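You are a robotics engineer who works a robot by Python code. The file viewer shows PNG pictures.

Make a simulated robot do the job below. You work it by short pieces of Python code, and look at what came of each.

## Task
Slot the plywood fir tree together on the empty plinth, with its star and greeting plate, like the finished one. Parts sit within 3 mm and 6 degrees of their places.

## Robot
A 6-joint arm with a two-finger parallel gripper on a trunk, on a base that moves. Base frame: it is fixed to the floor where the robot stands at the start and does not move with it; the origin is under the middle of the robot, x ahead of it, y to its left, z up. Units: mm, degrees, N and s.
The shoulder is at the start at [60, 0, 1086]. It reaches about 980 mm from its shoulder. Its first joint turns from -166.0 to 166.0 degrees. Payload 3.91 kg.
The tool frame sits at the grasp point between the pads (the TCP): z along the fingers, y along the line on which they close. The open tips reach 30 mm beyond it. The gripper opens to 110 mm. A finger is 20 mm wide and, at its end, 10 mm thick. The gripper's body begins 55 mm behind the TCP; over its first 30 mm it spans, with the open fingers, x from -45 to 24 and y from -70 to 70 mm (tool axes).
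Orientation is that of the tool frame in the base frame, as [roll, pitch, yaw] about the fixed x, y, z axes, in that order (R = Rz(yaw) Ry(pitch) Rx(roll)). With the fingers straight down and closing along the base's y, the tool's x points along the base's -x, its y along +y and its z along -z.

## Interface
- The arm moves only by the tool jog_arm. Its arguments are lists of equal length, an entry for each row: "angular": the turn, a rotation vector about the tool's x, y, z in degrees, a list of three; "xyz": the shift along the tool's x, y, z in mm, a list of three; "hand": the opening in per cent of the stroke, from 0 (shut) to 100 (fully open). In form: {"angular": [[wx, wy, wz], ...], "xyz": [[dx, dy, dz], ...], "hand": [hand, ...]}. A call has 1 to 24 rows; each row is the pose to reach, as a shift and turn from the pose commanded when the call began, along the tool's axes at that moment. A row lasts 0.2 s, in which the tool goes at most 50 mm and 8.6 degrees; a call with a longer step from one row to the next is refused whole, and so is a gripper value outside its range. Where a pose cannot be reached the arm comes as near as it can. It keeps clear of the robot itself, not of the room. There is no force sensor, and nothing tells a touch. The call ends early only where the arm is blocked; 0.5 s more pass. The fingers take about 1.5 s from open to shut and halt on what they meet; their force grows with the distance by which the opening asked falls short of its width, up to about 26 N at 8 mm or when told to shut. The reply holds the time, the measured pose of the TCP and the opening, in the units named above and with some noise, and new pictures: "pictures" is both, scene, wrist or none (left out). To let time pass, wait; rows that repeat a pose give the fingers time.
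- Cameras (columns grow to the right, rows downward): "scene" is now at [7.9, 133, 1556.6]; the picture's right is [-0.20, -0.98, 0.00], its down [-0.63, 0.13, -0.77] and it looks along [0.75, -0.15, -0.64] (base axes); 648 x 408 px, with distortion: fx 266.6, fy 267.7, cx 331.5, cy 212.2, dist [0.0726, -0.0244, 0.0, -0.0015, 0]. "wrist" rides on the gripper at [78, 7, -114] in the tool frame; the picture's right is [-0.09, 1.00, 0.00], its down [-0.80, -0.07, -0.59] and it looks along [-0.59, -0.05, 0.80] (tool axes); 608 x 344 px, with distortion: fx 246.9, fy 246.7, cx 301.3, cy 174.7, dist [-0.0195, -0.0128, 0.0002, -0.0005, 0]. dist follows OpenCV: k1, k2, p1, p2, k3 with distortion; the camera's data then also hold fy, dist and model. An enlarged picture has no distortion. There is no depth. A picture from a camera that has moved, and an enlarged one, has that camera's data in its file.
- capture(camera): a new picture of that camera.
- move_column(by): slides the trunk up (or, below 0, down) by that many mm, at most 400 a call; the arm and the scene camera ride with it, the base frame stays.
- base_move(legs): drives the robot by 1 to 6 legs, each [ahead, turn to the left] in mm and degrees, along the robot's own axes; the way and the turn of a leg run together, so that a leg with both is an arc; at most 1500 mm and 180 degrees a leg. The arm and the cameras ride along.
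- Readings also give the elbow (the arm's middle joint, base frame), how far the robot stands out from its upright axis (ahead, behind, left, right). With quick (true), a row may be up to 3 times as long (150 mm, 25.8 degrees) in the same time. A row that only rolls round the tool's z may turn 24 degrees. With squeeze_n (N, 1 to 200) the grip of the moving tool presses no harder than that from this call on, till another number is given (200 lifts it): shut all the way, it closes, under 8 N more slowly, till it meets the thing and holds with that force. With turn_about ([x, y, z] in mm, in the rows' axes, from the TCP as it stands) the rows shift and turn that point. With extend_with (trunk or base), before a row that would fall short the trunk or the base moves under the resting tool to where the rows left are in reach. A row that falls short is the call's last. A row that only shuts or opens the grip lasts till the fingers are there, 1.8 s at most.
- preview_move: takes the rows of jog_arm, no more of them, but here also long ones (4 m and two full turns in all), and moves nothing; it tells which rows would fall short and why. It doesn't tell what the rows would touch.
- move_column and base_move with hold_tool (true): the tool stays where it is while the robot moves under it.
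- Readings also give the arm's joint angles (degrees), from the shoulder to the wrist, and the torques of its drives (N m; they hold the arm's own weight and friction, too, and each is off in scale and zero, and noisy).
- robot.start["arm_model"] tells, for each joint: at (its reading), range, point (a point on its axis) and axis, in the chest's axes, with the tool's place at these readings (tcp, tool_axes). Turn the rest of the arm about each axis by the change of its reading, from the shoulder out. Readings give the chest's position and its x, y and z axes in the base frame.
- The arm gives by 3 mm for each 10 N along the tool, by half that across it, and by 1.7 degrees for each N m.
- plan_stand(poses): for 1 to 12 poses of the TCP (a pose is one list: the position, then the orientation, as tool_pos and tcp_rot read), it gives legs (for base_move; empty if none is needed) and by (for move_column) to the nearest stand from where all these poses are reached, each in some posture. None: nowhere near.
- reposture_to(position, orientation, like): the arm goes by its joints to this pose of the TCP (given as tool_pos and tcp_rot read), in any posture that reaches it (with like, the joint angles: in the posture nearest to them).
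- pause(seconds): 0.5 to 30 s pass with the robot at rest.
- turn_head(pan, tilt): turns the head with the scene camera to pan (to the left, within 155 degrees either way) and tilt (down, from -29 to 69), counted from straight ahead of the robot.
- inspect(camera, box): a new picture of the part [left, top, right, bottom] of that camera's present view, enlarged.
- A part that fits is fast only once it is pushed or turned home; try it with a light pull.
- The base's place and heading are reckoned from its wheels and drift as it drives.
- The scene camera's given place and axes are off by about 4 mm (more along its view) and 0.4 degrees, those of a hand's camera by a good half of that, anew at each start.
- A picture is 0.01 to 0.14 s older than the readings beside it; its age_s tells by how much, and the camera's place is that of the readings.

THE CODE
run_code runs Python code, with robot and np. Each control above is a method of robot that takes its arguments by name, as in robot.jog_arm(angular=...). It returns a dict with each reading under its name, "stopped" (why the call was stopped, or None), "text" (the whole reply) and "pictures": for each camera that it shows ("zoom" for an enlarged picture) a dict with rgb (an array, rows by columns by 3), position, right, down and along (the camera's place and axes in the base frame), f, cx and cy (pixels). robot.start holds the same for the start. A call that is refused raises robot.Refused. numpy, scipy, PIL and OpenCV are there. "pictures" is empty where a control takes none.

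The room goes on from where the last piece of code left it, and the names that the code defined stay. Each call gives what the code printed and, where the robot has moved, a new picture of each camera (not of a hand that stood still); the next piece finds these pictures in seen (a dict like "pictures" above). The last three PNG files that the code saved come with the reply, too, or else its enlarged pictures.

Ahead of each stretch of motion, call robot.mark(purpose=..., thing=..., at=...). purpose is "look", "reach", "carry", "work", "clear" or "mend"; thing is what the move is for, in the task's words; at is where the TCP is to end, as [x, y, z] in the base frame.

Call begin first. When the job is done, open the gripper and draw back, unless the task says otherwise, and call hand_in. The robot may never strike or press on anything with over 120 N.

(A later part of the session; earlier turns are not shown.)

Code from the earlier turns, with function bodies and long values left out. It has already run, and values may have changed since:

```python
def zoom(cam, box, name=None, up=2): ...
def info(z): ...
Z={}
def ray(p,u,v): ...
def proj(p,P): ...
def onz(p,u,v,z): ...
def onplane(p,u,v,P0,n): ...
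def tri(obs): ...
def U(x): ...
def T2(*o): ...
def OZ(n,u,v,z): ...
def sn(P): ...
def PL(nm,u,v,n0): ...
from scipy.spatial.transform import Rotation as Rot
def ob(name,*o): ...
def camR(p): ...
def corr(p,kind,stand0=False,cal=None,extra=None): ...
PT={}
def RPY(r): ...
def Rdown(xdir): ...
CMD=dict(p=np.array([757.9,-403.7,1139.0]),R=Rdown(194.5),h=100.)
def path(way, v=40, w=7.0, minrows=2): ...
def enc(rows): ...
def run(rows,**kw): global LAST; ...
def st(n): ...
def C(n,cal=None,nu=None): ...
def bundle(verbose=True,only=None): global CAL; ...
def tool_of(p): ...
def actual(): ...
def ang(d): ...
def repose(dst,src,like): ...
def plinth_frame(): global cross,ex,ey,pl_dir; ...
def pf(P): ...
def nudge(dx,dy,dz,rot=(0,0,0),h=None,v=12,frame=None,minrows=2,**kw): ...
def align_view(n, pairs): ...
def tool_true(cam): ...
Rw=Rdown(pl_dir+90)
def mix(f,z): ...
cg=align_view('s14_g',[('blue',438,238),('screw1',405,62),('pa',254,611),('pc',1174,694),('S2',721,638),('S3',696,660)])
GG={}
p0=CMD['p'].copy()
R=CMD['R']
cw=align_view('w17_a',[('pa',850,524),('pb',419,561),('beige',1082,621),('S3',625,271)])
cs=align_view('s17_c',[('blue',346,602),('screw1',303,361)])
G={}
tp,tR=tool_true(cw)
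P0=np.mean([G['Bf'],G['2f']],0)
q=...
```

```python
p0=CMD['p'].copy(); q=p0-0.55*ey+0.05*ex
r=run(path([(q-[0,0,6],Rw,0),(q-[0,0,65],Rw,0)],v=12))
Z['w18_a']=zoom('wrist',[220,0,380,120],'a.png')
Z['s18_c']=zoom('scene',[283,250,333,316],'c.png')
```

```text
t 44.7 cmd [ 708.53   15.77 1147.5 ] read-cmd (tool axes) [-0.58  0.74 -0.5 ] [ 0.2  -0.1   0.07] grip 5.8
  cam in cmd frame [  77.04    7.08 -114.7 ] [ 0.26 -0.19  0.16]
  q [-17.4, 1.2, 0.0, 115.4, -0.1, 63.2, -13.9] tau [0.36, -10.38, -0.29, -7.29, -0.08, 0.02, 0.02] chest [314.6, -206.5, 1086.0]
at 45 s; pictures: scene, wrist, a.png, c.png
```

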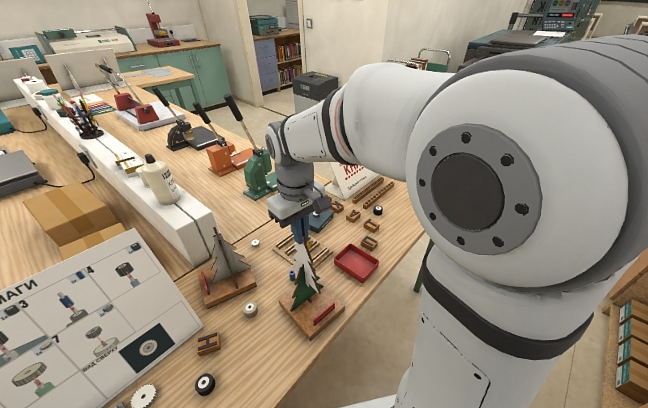

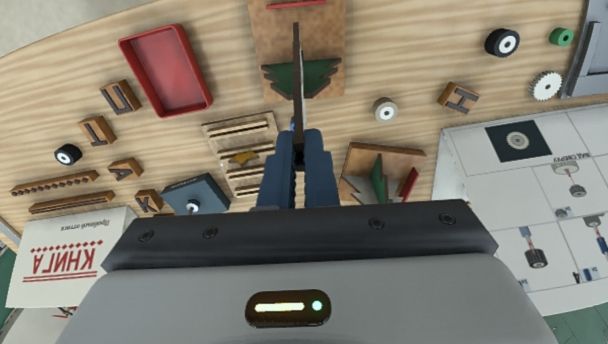

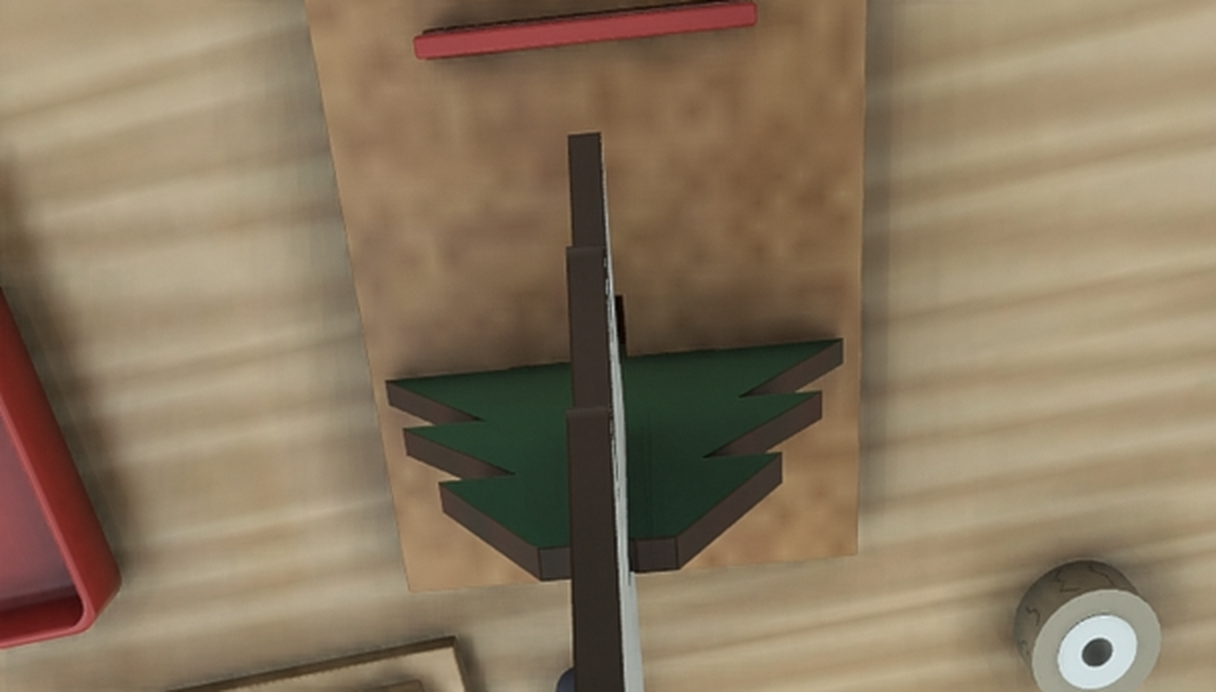

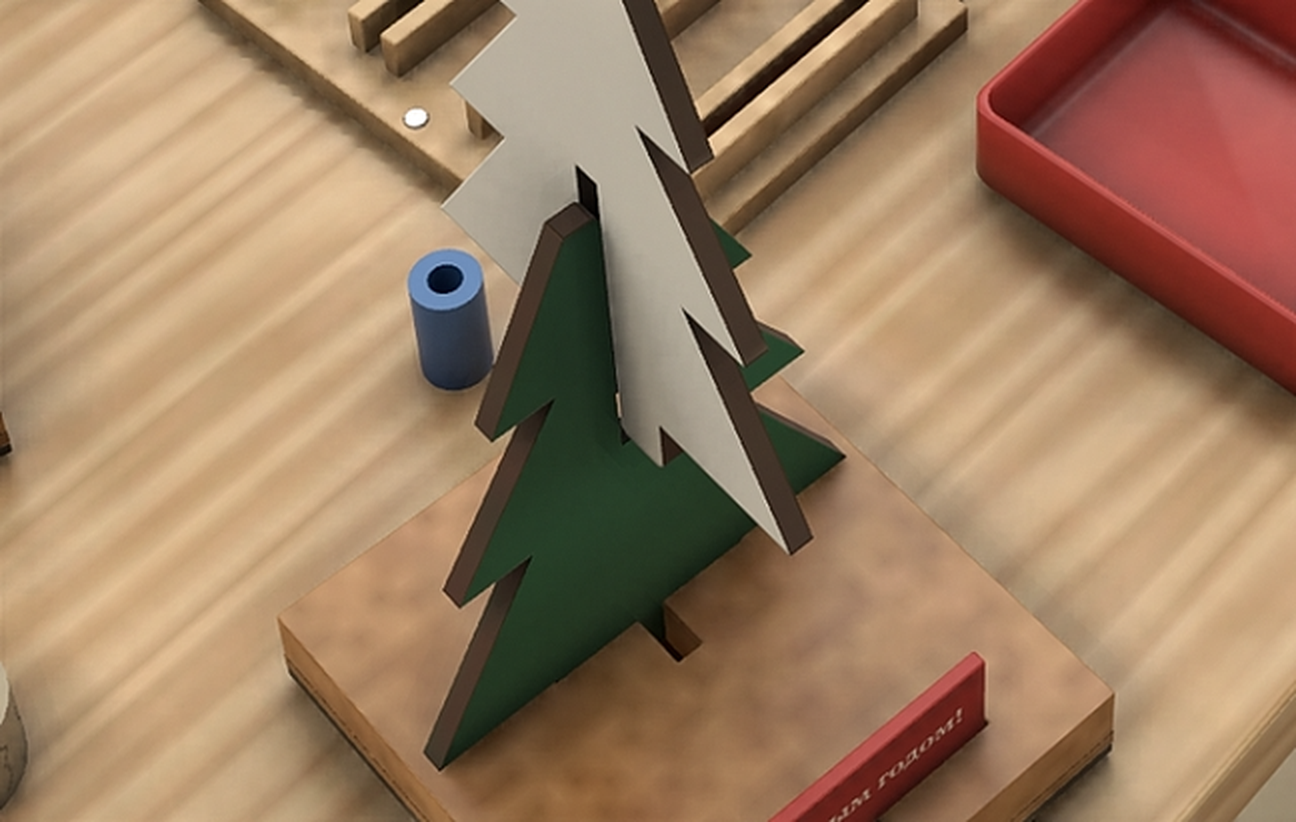

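```python
cw=align_view('w18_a',[('pa',857,553),('pb',409,591),('beige',1097,652),('S3',622,295)])
cs=align_view('s18_c',[('blue',444,279),('screw1',415,118),('pa',278,620),('pc',1115,694),('S2',702,641),('S3',679,662)])
G={}
for nm,a,b in [('Bf',(601,132),(790,555)),('Bb',(568,135),(813,537)),('2f',(603,246),(745,367)),('2b',(566,248),(767,350)),('3f',(609,407),(689,172)),('3b',(566,409),(713,157)),('gTLf',(677,535),(563,239)),('gTLb',(679,569),(545,222)),('gBLf',(843,338),(441,771)),('gBRf',(385,381),(847,457))]:
    X,e=tri([(cw,U(a[0]),U(a[1])),(cs,U(b[0]),U(b[1]))]); G[nm]=X; print(nm,pf(X),e)
tp,tR=tool_true(cw); print('tool',pf(tp),np.degrees(Rot.from_matrix(Rw.T@tR).as_rotvec()))
P0=np.mean([G['Bf'],G['2f']],0)
for nm,q in dict(Bn=(790,555),Bfar=(441,208),slF=(575,164),slN=(596,183)).items():
    X=onplane(cs,U(q[0]),U(q[1]),P0,tR[:,1]); print(nm,pf(X))
```

```text
w18_a shift [ 0.09  0.08  0.   -1.06 -0.01 -0.25] res 0.7590786633217022
s18_c shift [-0.    0.    0.03  0.1   0.07  0.  ] res 1.2623086411658164
Bf [  3.2  -58.65  86.78] [0.12, 0.12]
Bb [ -2.71 -58.73  86.92] [0.12, 0.12]
2f [  3.05 -47.58 136.23] [0.24, 0.24]
2b [ -2.53 -47.71 136.45] [0.06, 0.06]
3f [  3.29 -34.9  182.15] [0.2, 0.2]
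3b [ -2.41 -34.98 181.71] [0.11, 0.11]
gTLf [ 11.72  -3.71 141.04] [0.14, 0.14]
gTLb [ 11.67   2.19 140.77] [0.21, 0.21]
gBLf [57.4  -3.34  0.51] [0.26, 0.26]
gBRf [-58.63  -3.08  -0.3 ] [0.11, 0.11]
tool [  1.25  -0.38 261.59] [ 0.19 -0.11  0.12]
Bn [  3.06 -58.66  86.64]
Bfar [ 2.83 56.59 87.57]
slF [  3.14   2.14 151.14]
slN [  3.16  -4.47 151.38]
at 45 s; pictures: none, as the robot has not moved
```

```python
p0=CMD['p'].copy(); q=p0+0.7*ey-0.65*ex; R=Rw
r=run([(q-[0,0,z],R,0) for z in (2,5,8,11,14,17,20)])
Z['w19_a']=zoom('wrist',[220,0,380,120],'a.png')
Z['s19_c']=zoom('scene',[283,250,333,316],'c.png')
```

```text
t 46.5 cmd [ 709.49   15.82 1127.5 ] read-cmd (tool axes) [-0.13 -0.17  0.3 ] [ 0.2  -0.1   0.07] grip 5.8
  cam in cmd frame [  77.68    7.09 -113.3 ] [ 0.1  -0.11  0.06]
  q [-17.3, 2.5, 0.0, 117.3, -0.1, 60.0, -14.0] tau [-0.24, -10.83, -0.23, -7.54, -0.02, 0.0, 0.09] chest [314.7, -206.6, 1086.0]
at 46 s; pictures: scene, wrist, a.png, c.png
```

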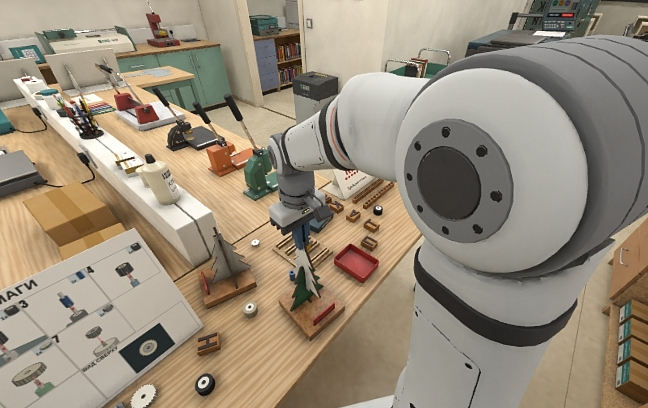

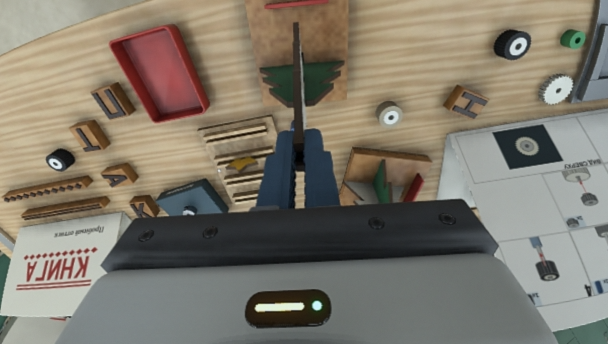

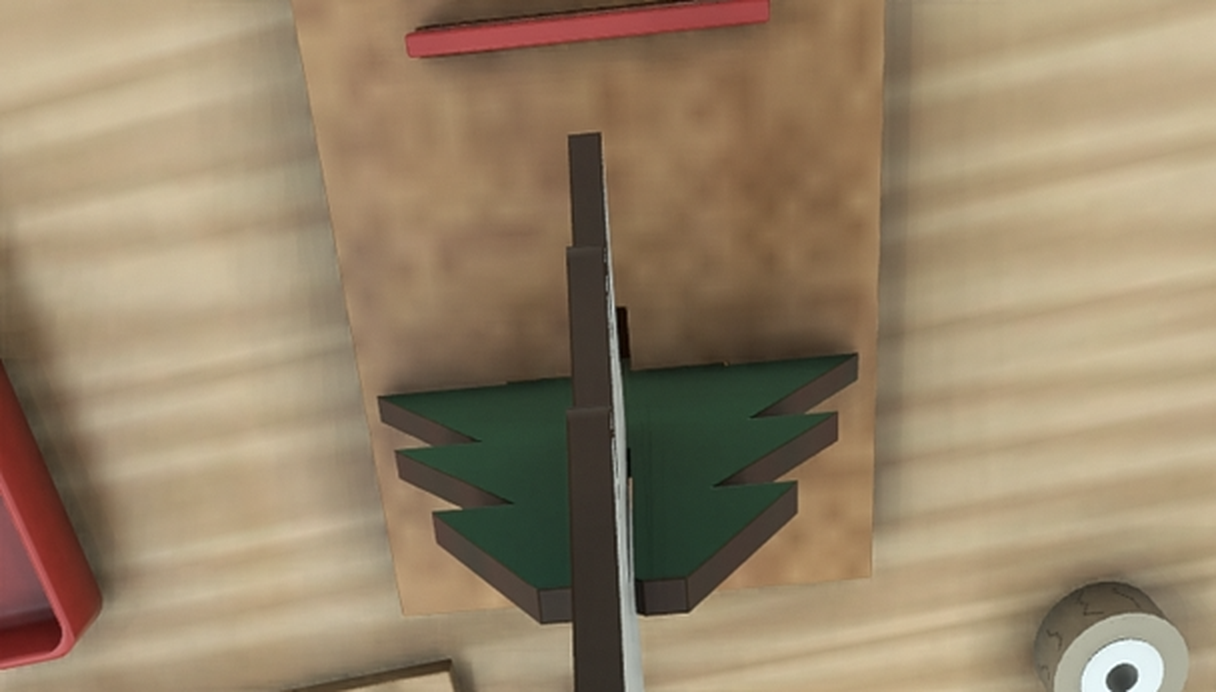

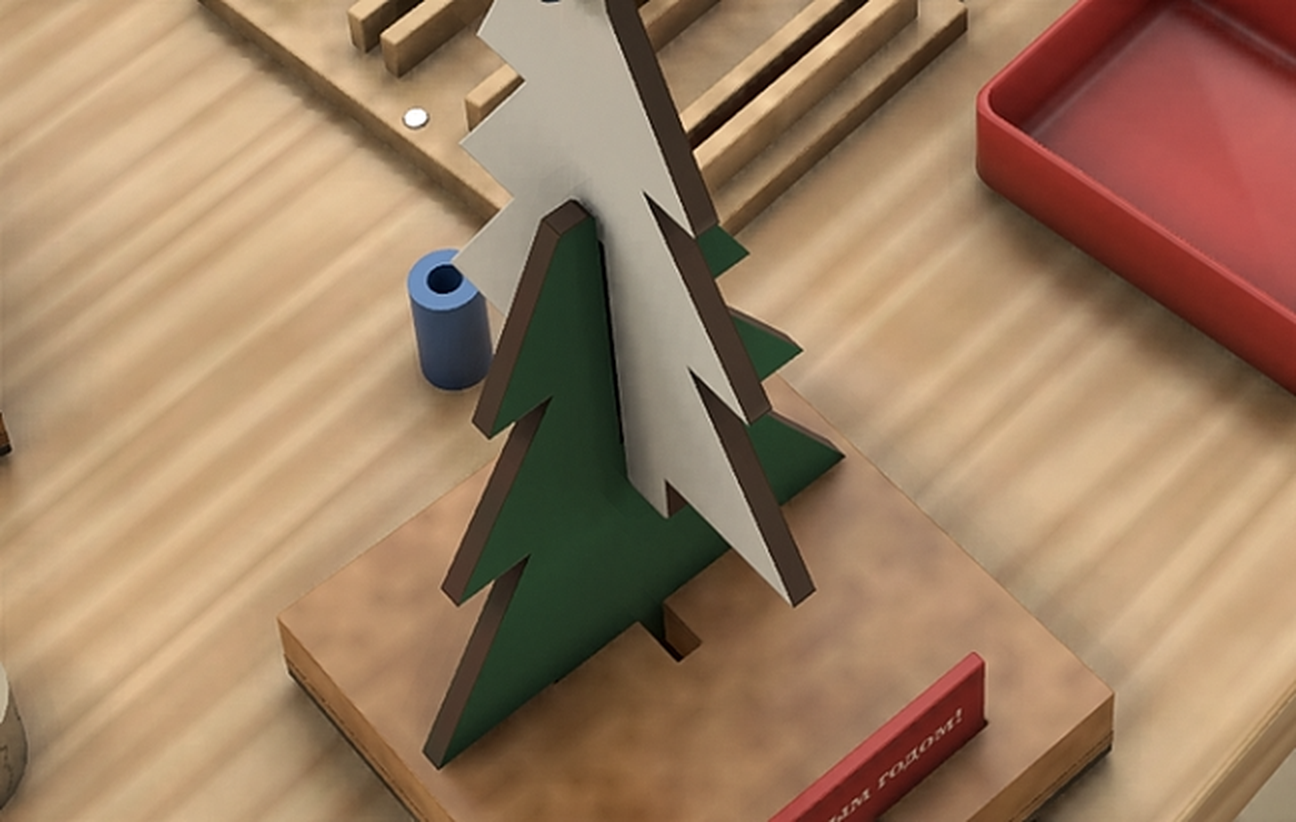

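```python
p0=CMD['p'].copy(); q=p0-0.1*ey
r=run(path([(q-[0,0,47],Rw,0)],v=10))
Z['w20_a']=zoom('wrist',[220,0,380,140],'a.png')
Z['s20_c']=zoom('scene',[283,255,333,321],'b.png')
Z['s20_d']=zoom('scene',[298,288,326,314],'c.png')
```

```text
t 48.2 cmd [ 709.42   15.75 1080.5 ] read-cmd (tool axes) [ 1.05 -0.85 -0.5 ] [ 0.2  -0.1   0.07] grip 5.8
  cam in cmd frame [  79.47    8.04 -113.5 ] [ 0.1  -0.08  0.05]
  q [-17.3, 5.7, 0.0, 121.7, -0.1, 52.4, -14.1] tau [-0.04, -11.6, -0.03, -6.79, -0.15, 0.0, 0.13] chest [314.6, -206.6, 1086.0]
at 48 s; pictures: scene, wrist, a.png, b.png, c.png
```

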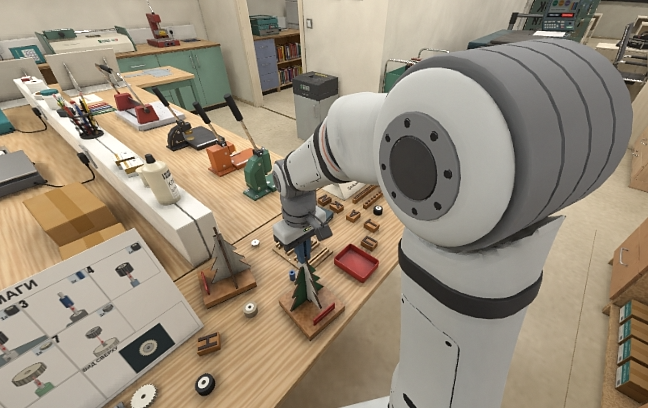

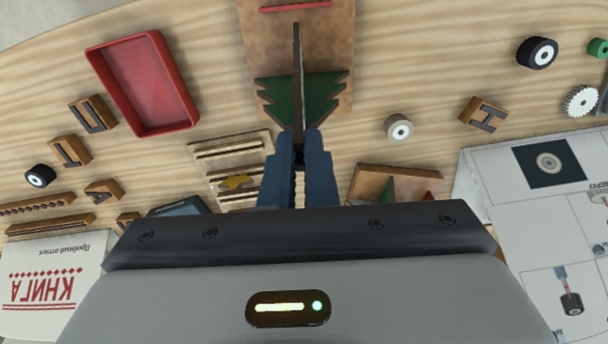

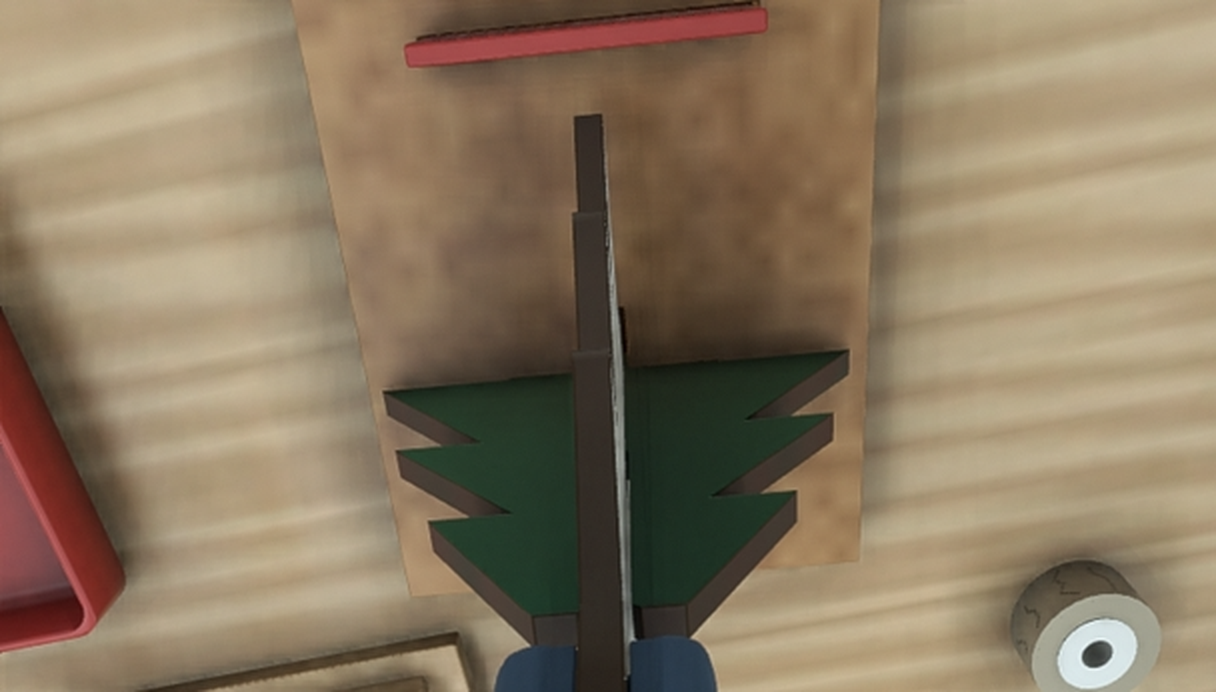

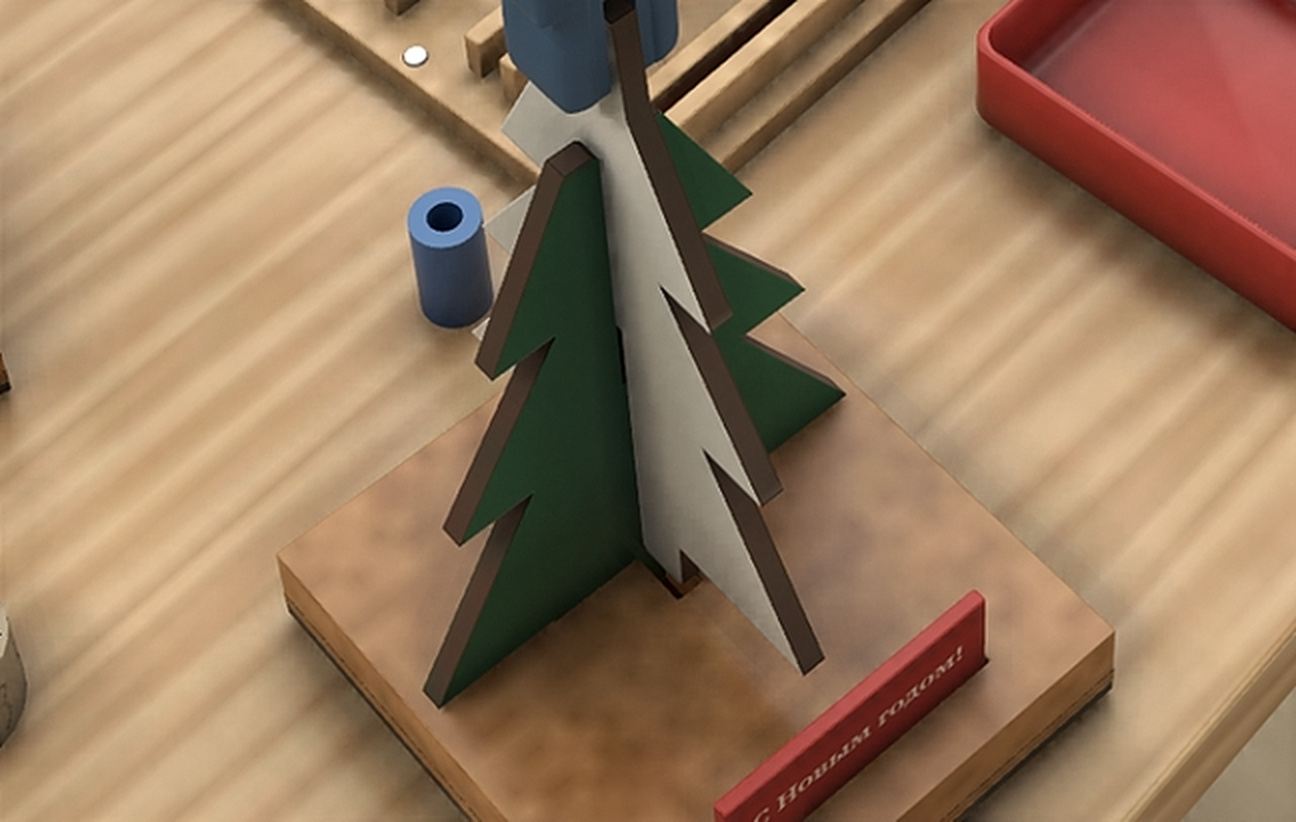

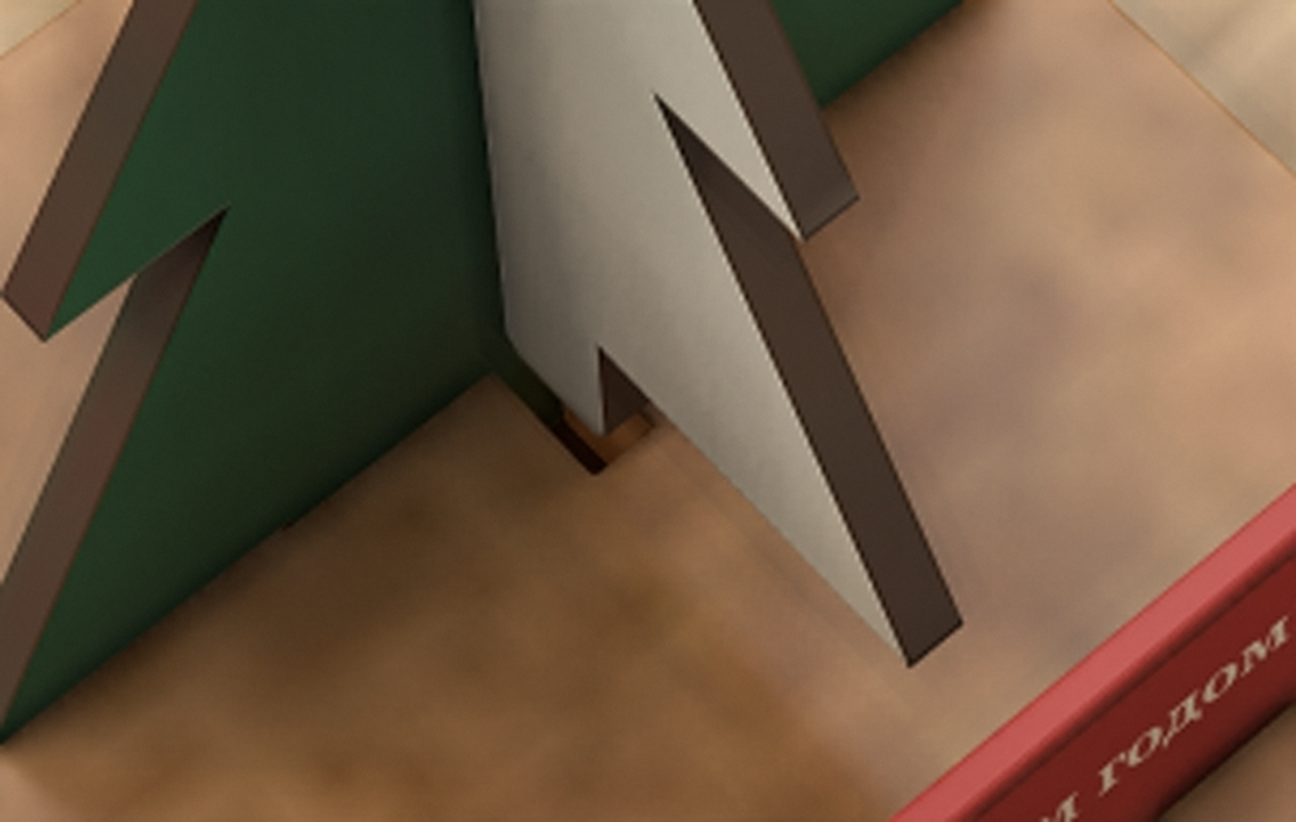

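```python
cw=align_view('w20_a',[('pa',859,561),('pb',410,597),('beige',1097,654),('S3',623,307)])
cs=align_view('s20_c',[('blue',444,216),('screw1',415,56),('pa',277,557),('pc',1116,632),('S3',679,600)])
G={}
for nm,a,b in [('Bf',(602,113),(803,675)),('Bb',(574,116),(825,658)),('2f',(604,211),(760,506)),('2b',(572,213),(782,490)),('3f',(609,349),(709,334)),('3b',(572,351),(732,317)),('gTLf',(687,603),(565,179)),('gBLf',(849,349),(440,709)),('gBRf',(383,391),(847,395))]:
    X,e=tri([(cw,U(a[0]),U(a[1])),(cs,U(b[0]),U(b[1]))]); G[nm]=X; print(nm,pf(X),e)
tp,tR=tool_true(cw); print('tool',pf(tp),np.degrees(Rot.from_matrix(Rw.T@tR).as_rotvec()))
cd=align_view('s20_d',[('S3',596,475),('S2',655,426)])
P0=np.mean([G['Bf'],G['2f']],0)
for nm,q in dict(Bn=(910,669),tabN=(599,346),tabNb=(604,432)).items():
    X=onplane(cd,U(q[0]),U(q[1]),P0,tR[:,1]); print(nm,pf(X))
for k in ('S0','S1','S2','S3'): print(k,pf(PT[k]))
```

```text
w20_a shift [-0.05 -0.06  0.    0.81 -0.03  0.  ] res 0.7255071820865737
s20_c shift [-0.   -0.    0.01  0.13  0.07 -0.08] res 0.700636063932734
Bf [  2.55 -59.18  20.4 ] [0.07, 0.07]
Bb [ -3.35 -59.22  20.25] [0.05, 0.05]
2f [  2.53 -48.09  69.69] [0.1, 0.1]
2b [ -3.18 -48.24  69.56] [0.12, 0.12]
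3f [  2.62 -35.29 114.1 ] [0.08, 0.08]
3b [ -3.06 -35.56 114.51] [0.12, 0.12]
gTLf [ 11.83  -4.61 141.25] [0.06, 0.06]
gBLf [57.55 -3.79  1.29] [0.02, 0.02]
gBRf [-57.85  -3.94   1.42] [0.07, 0.07]
tool [  0.31  -0.89 193.67] [ 0.15 -0.13  0.09]
s20_d shift [-0.01 -0.01  0.   -0.04  0.03 -0.02] res 0.021787384694164302
Bn [  2.48 -59.22  19.27]
tabN [  2.42 -18.56  19.68]
tabNb [  2.38 -18.09   5.81]
S0 [ 3.3  17.75 -0.02]
S1 [-3.5  17.91 -0.05]
S2 [ -3.33 -17.67  -0.  ]
S3 [  3.48 -17.88   0.02]
at 48 s; pictures: none, as the robot has not moved
```

```python
p0=CMD['p'].copy(); q=p0+1.0*ey+0.35*ex
r=run([(q-[0,0,z],Rw,0) for z in (1,2.5,4.5,6.5,8.5)])
Z['w21_a']=zoom('wrist',[220,0,380,140],'a.png')
Z['s21_d']=zoom('scene',[298,288,326,314],'c.png')
```

```text
t 49.4 cmd [ 709.86   16.71 1072.  ] read-cmd (tool axes) [ 1.17  0.76 -5.2 ] [ 0.3  -0.1   0.07] grip 5.8
  cam in cmd frame [  77.37    7.35 -119.3 ] [ 0.17 -0.12  0.12]
  q [-17.4, 6.3, 0.0, 121.7, -0.2, 52.0, -13.8] tau [0.09, -5.72, -0.16, -3.5, -0.13, -0.18, 0.05] chest [314.0, -206.9, 1086.2]
at 49 s; pictures: scene, wrist, a.png, c.png
```

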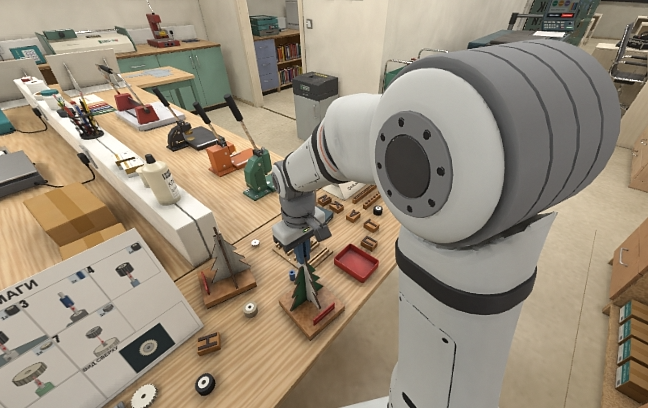

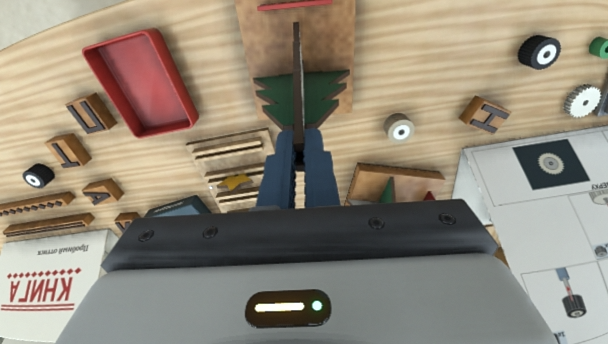

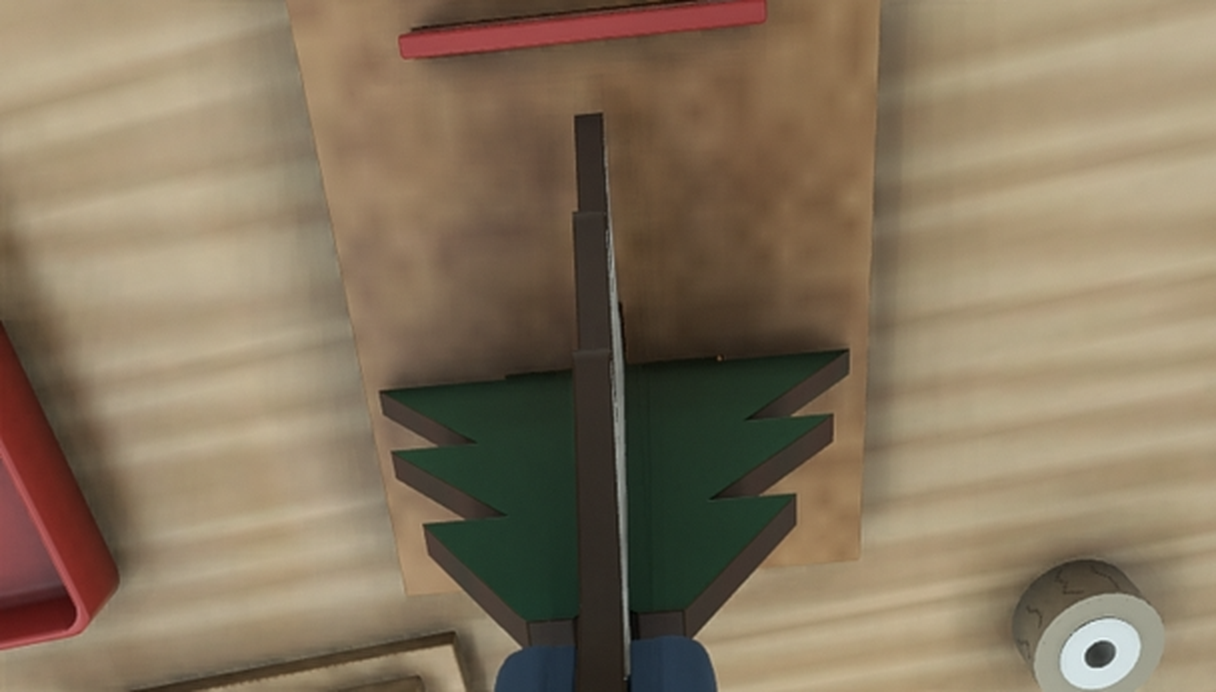

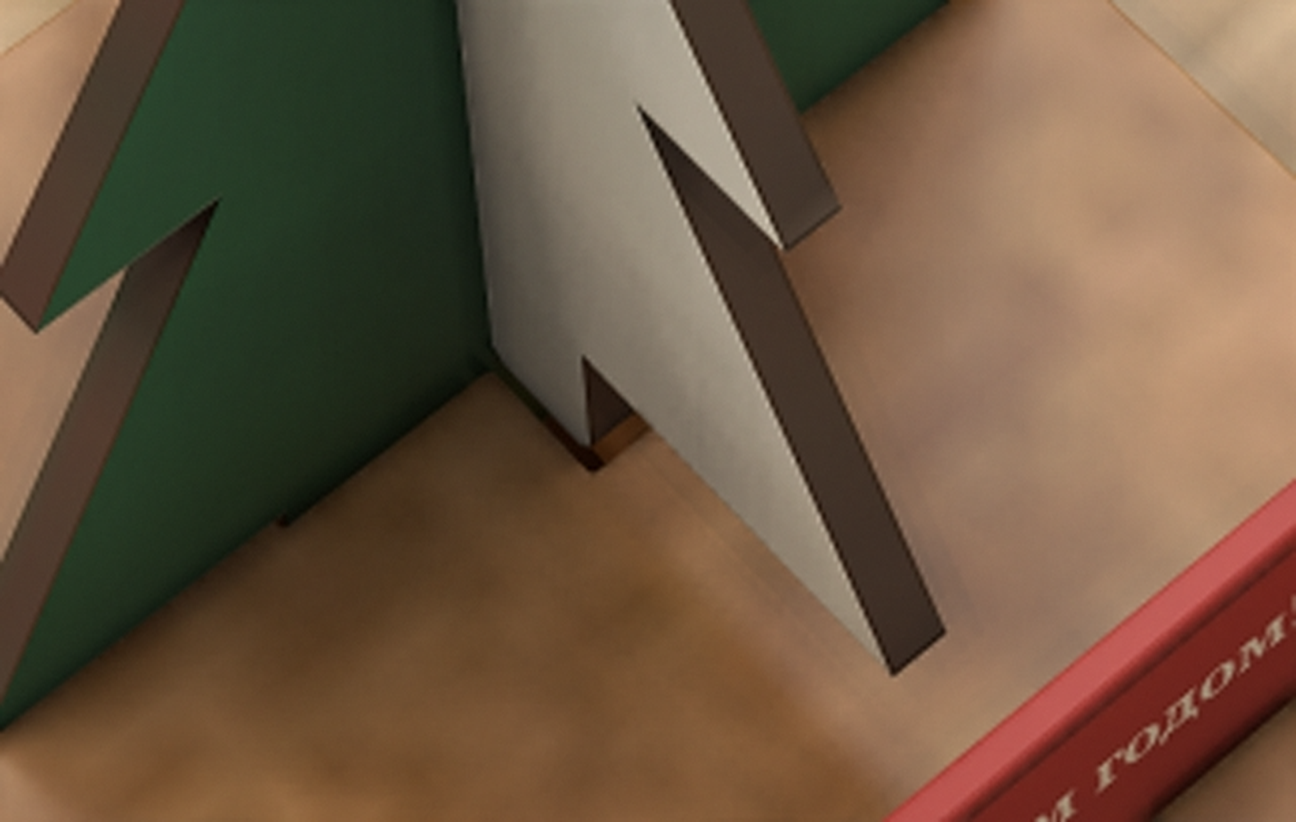

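```python
Z['s21_c']=zoom('scene',[283,255,333,321],'b.png')
Z['w21_c']=zoom('wrist',[280,45,325,90],'a.png')
cw=align_view('w21_a',[('pa',859,559),('pb',407,595),('beige',1100,654),('S3',622,302)])
cd=align_view('s21_d',[('S3',594,473)])
G={}
for nm,a,b in [('Bf',(602,112),(893,677)),('Bb',(574,115),(946,633)),('2f',(604,210),(786,252)),('2b',(573,212),(842,208)),('g2Lf',(833,413),(37,333))]:
    X,e=tri([(cw,U(a[0]),U(a[1])),(cd,U(b[0]),U(b[1]))]); G[nm]=X; print(nm,pf(X),e)
tp,tR=tool_true(cw); print('tool',pf(tp),np.degrees(Rot.from_matrix(Rw.T@tR).as_rotvec()))
P0=np.mean([G['Bf'],G['2f']],0)
for nm,q in dict(Bn=(893,677),tabN=(582,355),tabNb=(589,443)).items():
    X=onplane(cd,U(q[0]),U(q[1]),P0,tR[:,1]); print(nm,pf(X))
```

```text
w21_a shift [ 0.04  0.   -0.02 -0.37 -0.32 -0.05] res 0.6896148070803179
s21_d shift [-0.01 -0.01  0.   -0.05  0.02 -0.03] res 0.013696024186629074
Bf [  2.68 -57.43  15.63] [0.02, 0.02]
Bb [ -3.17 -57.43  15.69] [0.03, 0.03]
2f [  2.6  -46.27  65.16] [0.1, 0.1]
2b [ -3.   -46.58  65.88] [0.16, 0.16]
g2Lf [46.49 -2.57 50.1 ] [0.14, 0.14]
tool [  0.57   1.09 190.84] [ 0.17 -0.08  0.1 ]
Bn [  2.58 -57.33  15.38]
tabN [  2.5  -16.31  15.47]
tabNb [  2.46 -16.06   1.47]
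at 49 s; pictures: b.png, a.png
```

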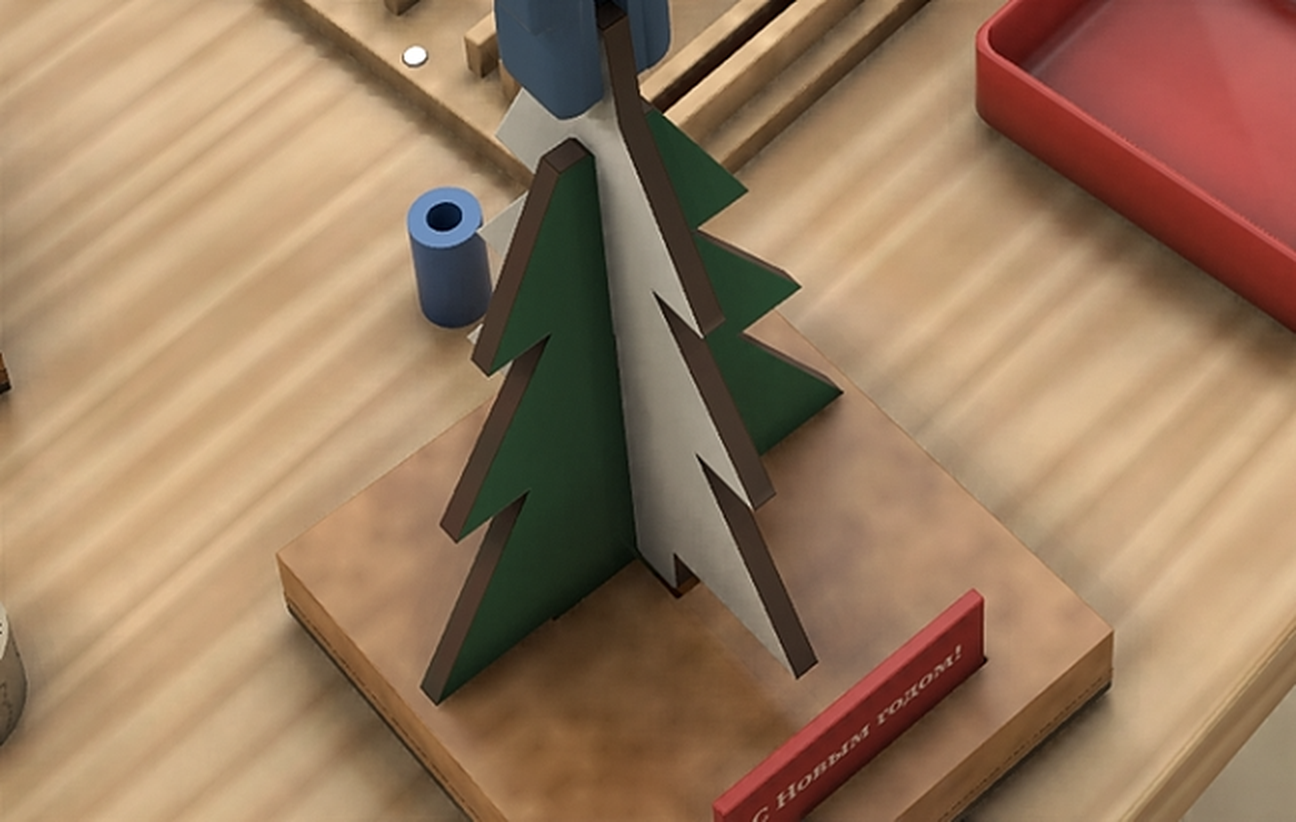

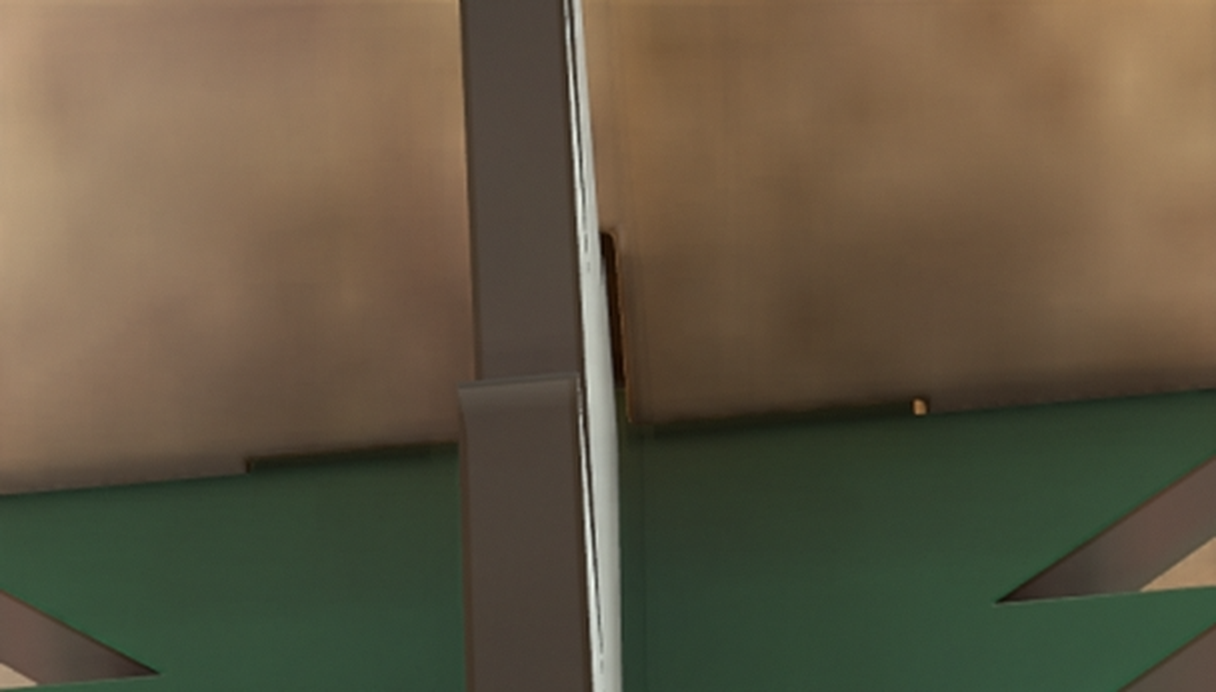

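```python
robot.mark(purpose='mend',thing='white panel',at=[709,17,1072])
p0=CMD['p'].copy(); q=p0-0.55*ey+0.8*ex
r=run([(p0+[0,0,4.3],Rw,0),(q+[0,0,4.6],Rw,0),(q+[0,0,4],Rw,0),(q+[0,0,2.5],Rw,0),(q+[0,0,1],Rw,0)])
Z['w22_c']=zoom('wrist',[280,45,325,90],'a.png')
Z['s22_d']=zoom('scene',[298,288,326,314],'c.png')
```

```text
t 50.5 cmd [ 708.9    16.87 1073.  ] read-cmd (tool axes) [-0.44 -0.41 -5.7 ] [ 0.3  -0.4   0.07] grip 5.8
  cam in cmd frame [  78.64    7.15 -116.8 ] [ 0.28 -0.23  0.1 ]
  q [-17.6, 6.1, 0.0, 121.9, -0.3, 51.8, -13.7] tau [1.07, -7.28, -0.08, -3.74, 0.03, 0.13, 0.05] chest [314.1, -206.9, 1086.1]
at 51 s; pictures: scene, wrist, a.png, c.png
```

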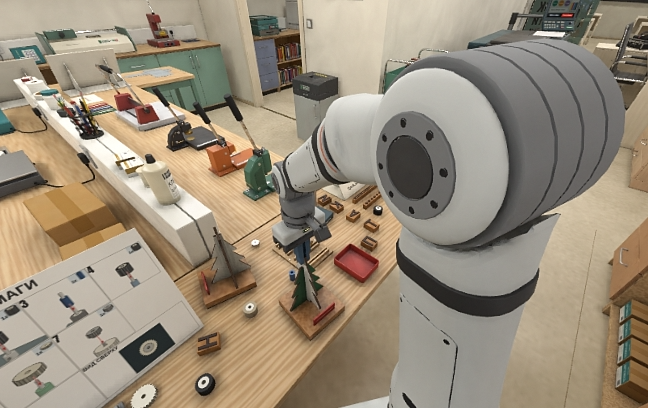

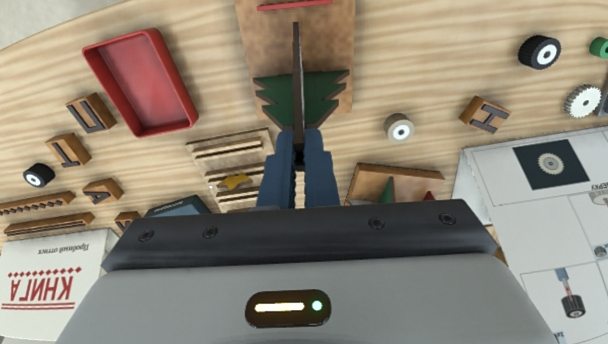

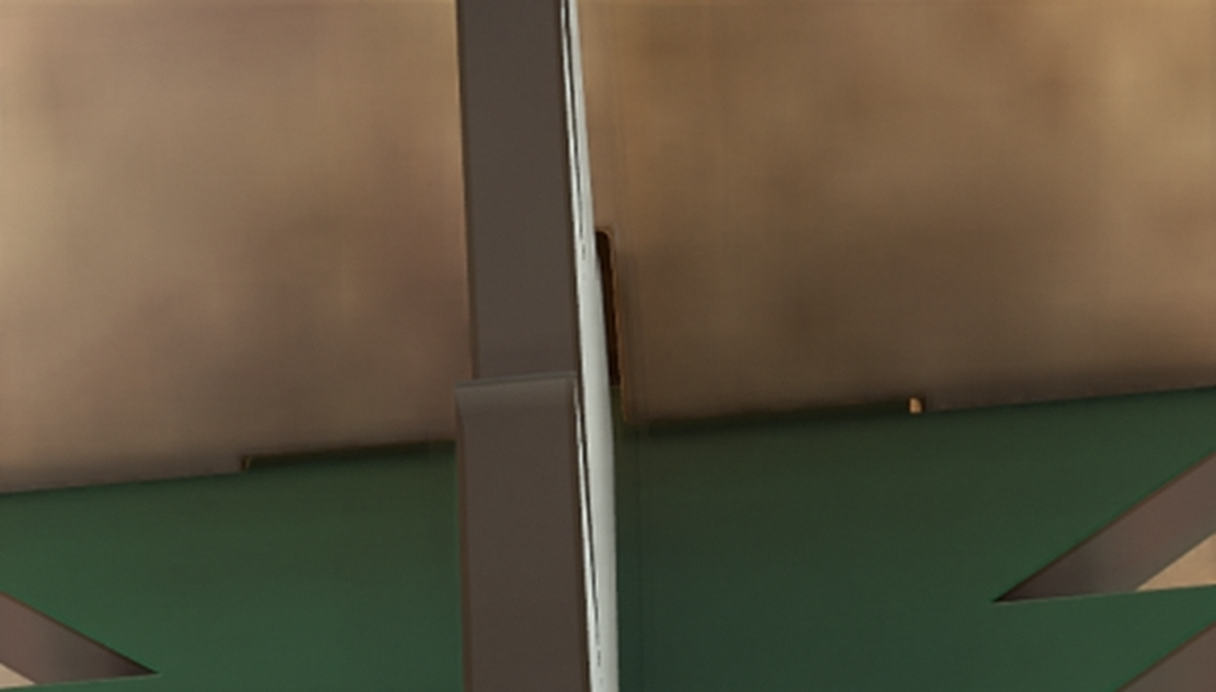

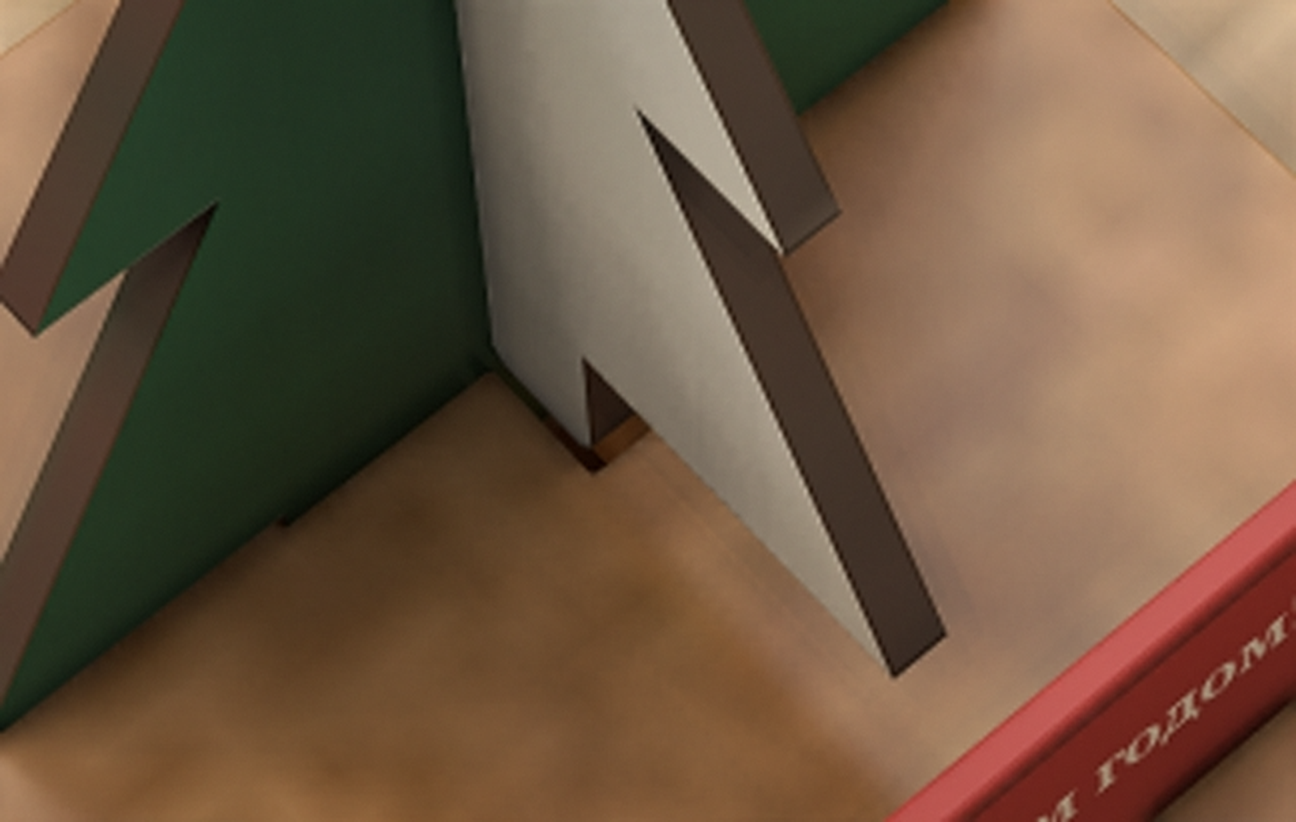

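```python
p0=CMD['p'].copy()
r=run([(p0+[0,0,3.5],Rw,0),(p0+[0,0,6],Rw,0)])
Z['w23_c']=zoom('wrist',[280,45,325,90],'a.png')
Z['w23_a']=zoom('wrist',[220,0,380,140],'b.png')
Z['s23_d']=zoom('scene',[298,288,326,314],'c.png')
```

```text
t 51.1 cmd [ 708.9    16.87 1079.  ] read-cmd (tool axes) [ 0.92 -1.02  0.6 ] [ 0.2  -0.1   0.07] grip 5.8
  cam in cmd frame [  76.69    5.7  -112.3 ] [ 0.13 -0.19  0.08]
  q [-17.5, 6.1, 0.0, 121.7, -0.2, 52.1, -13.8] tau [0.97, -12.22, 0.02, -7.38, 0.0, 0.15, 0.05] chest [314.7, -206.6, 1085.8]
at 51 s; pictures: scene, wrist, a.png, b.png, c.png
```

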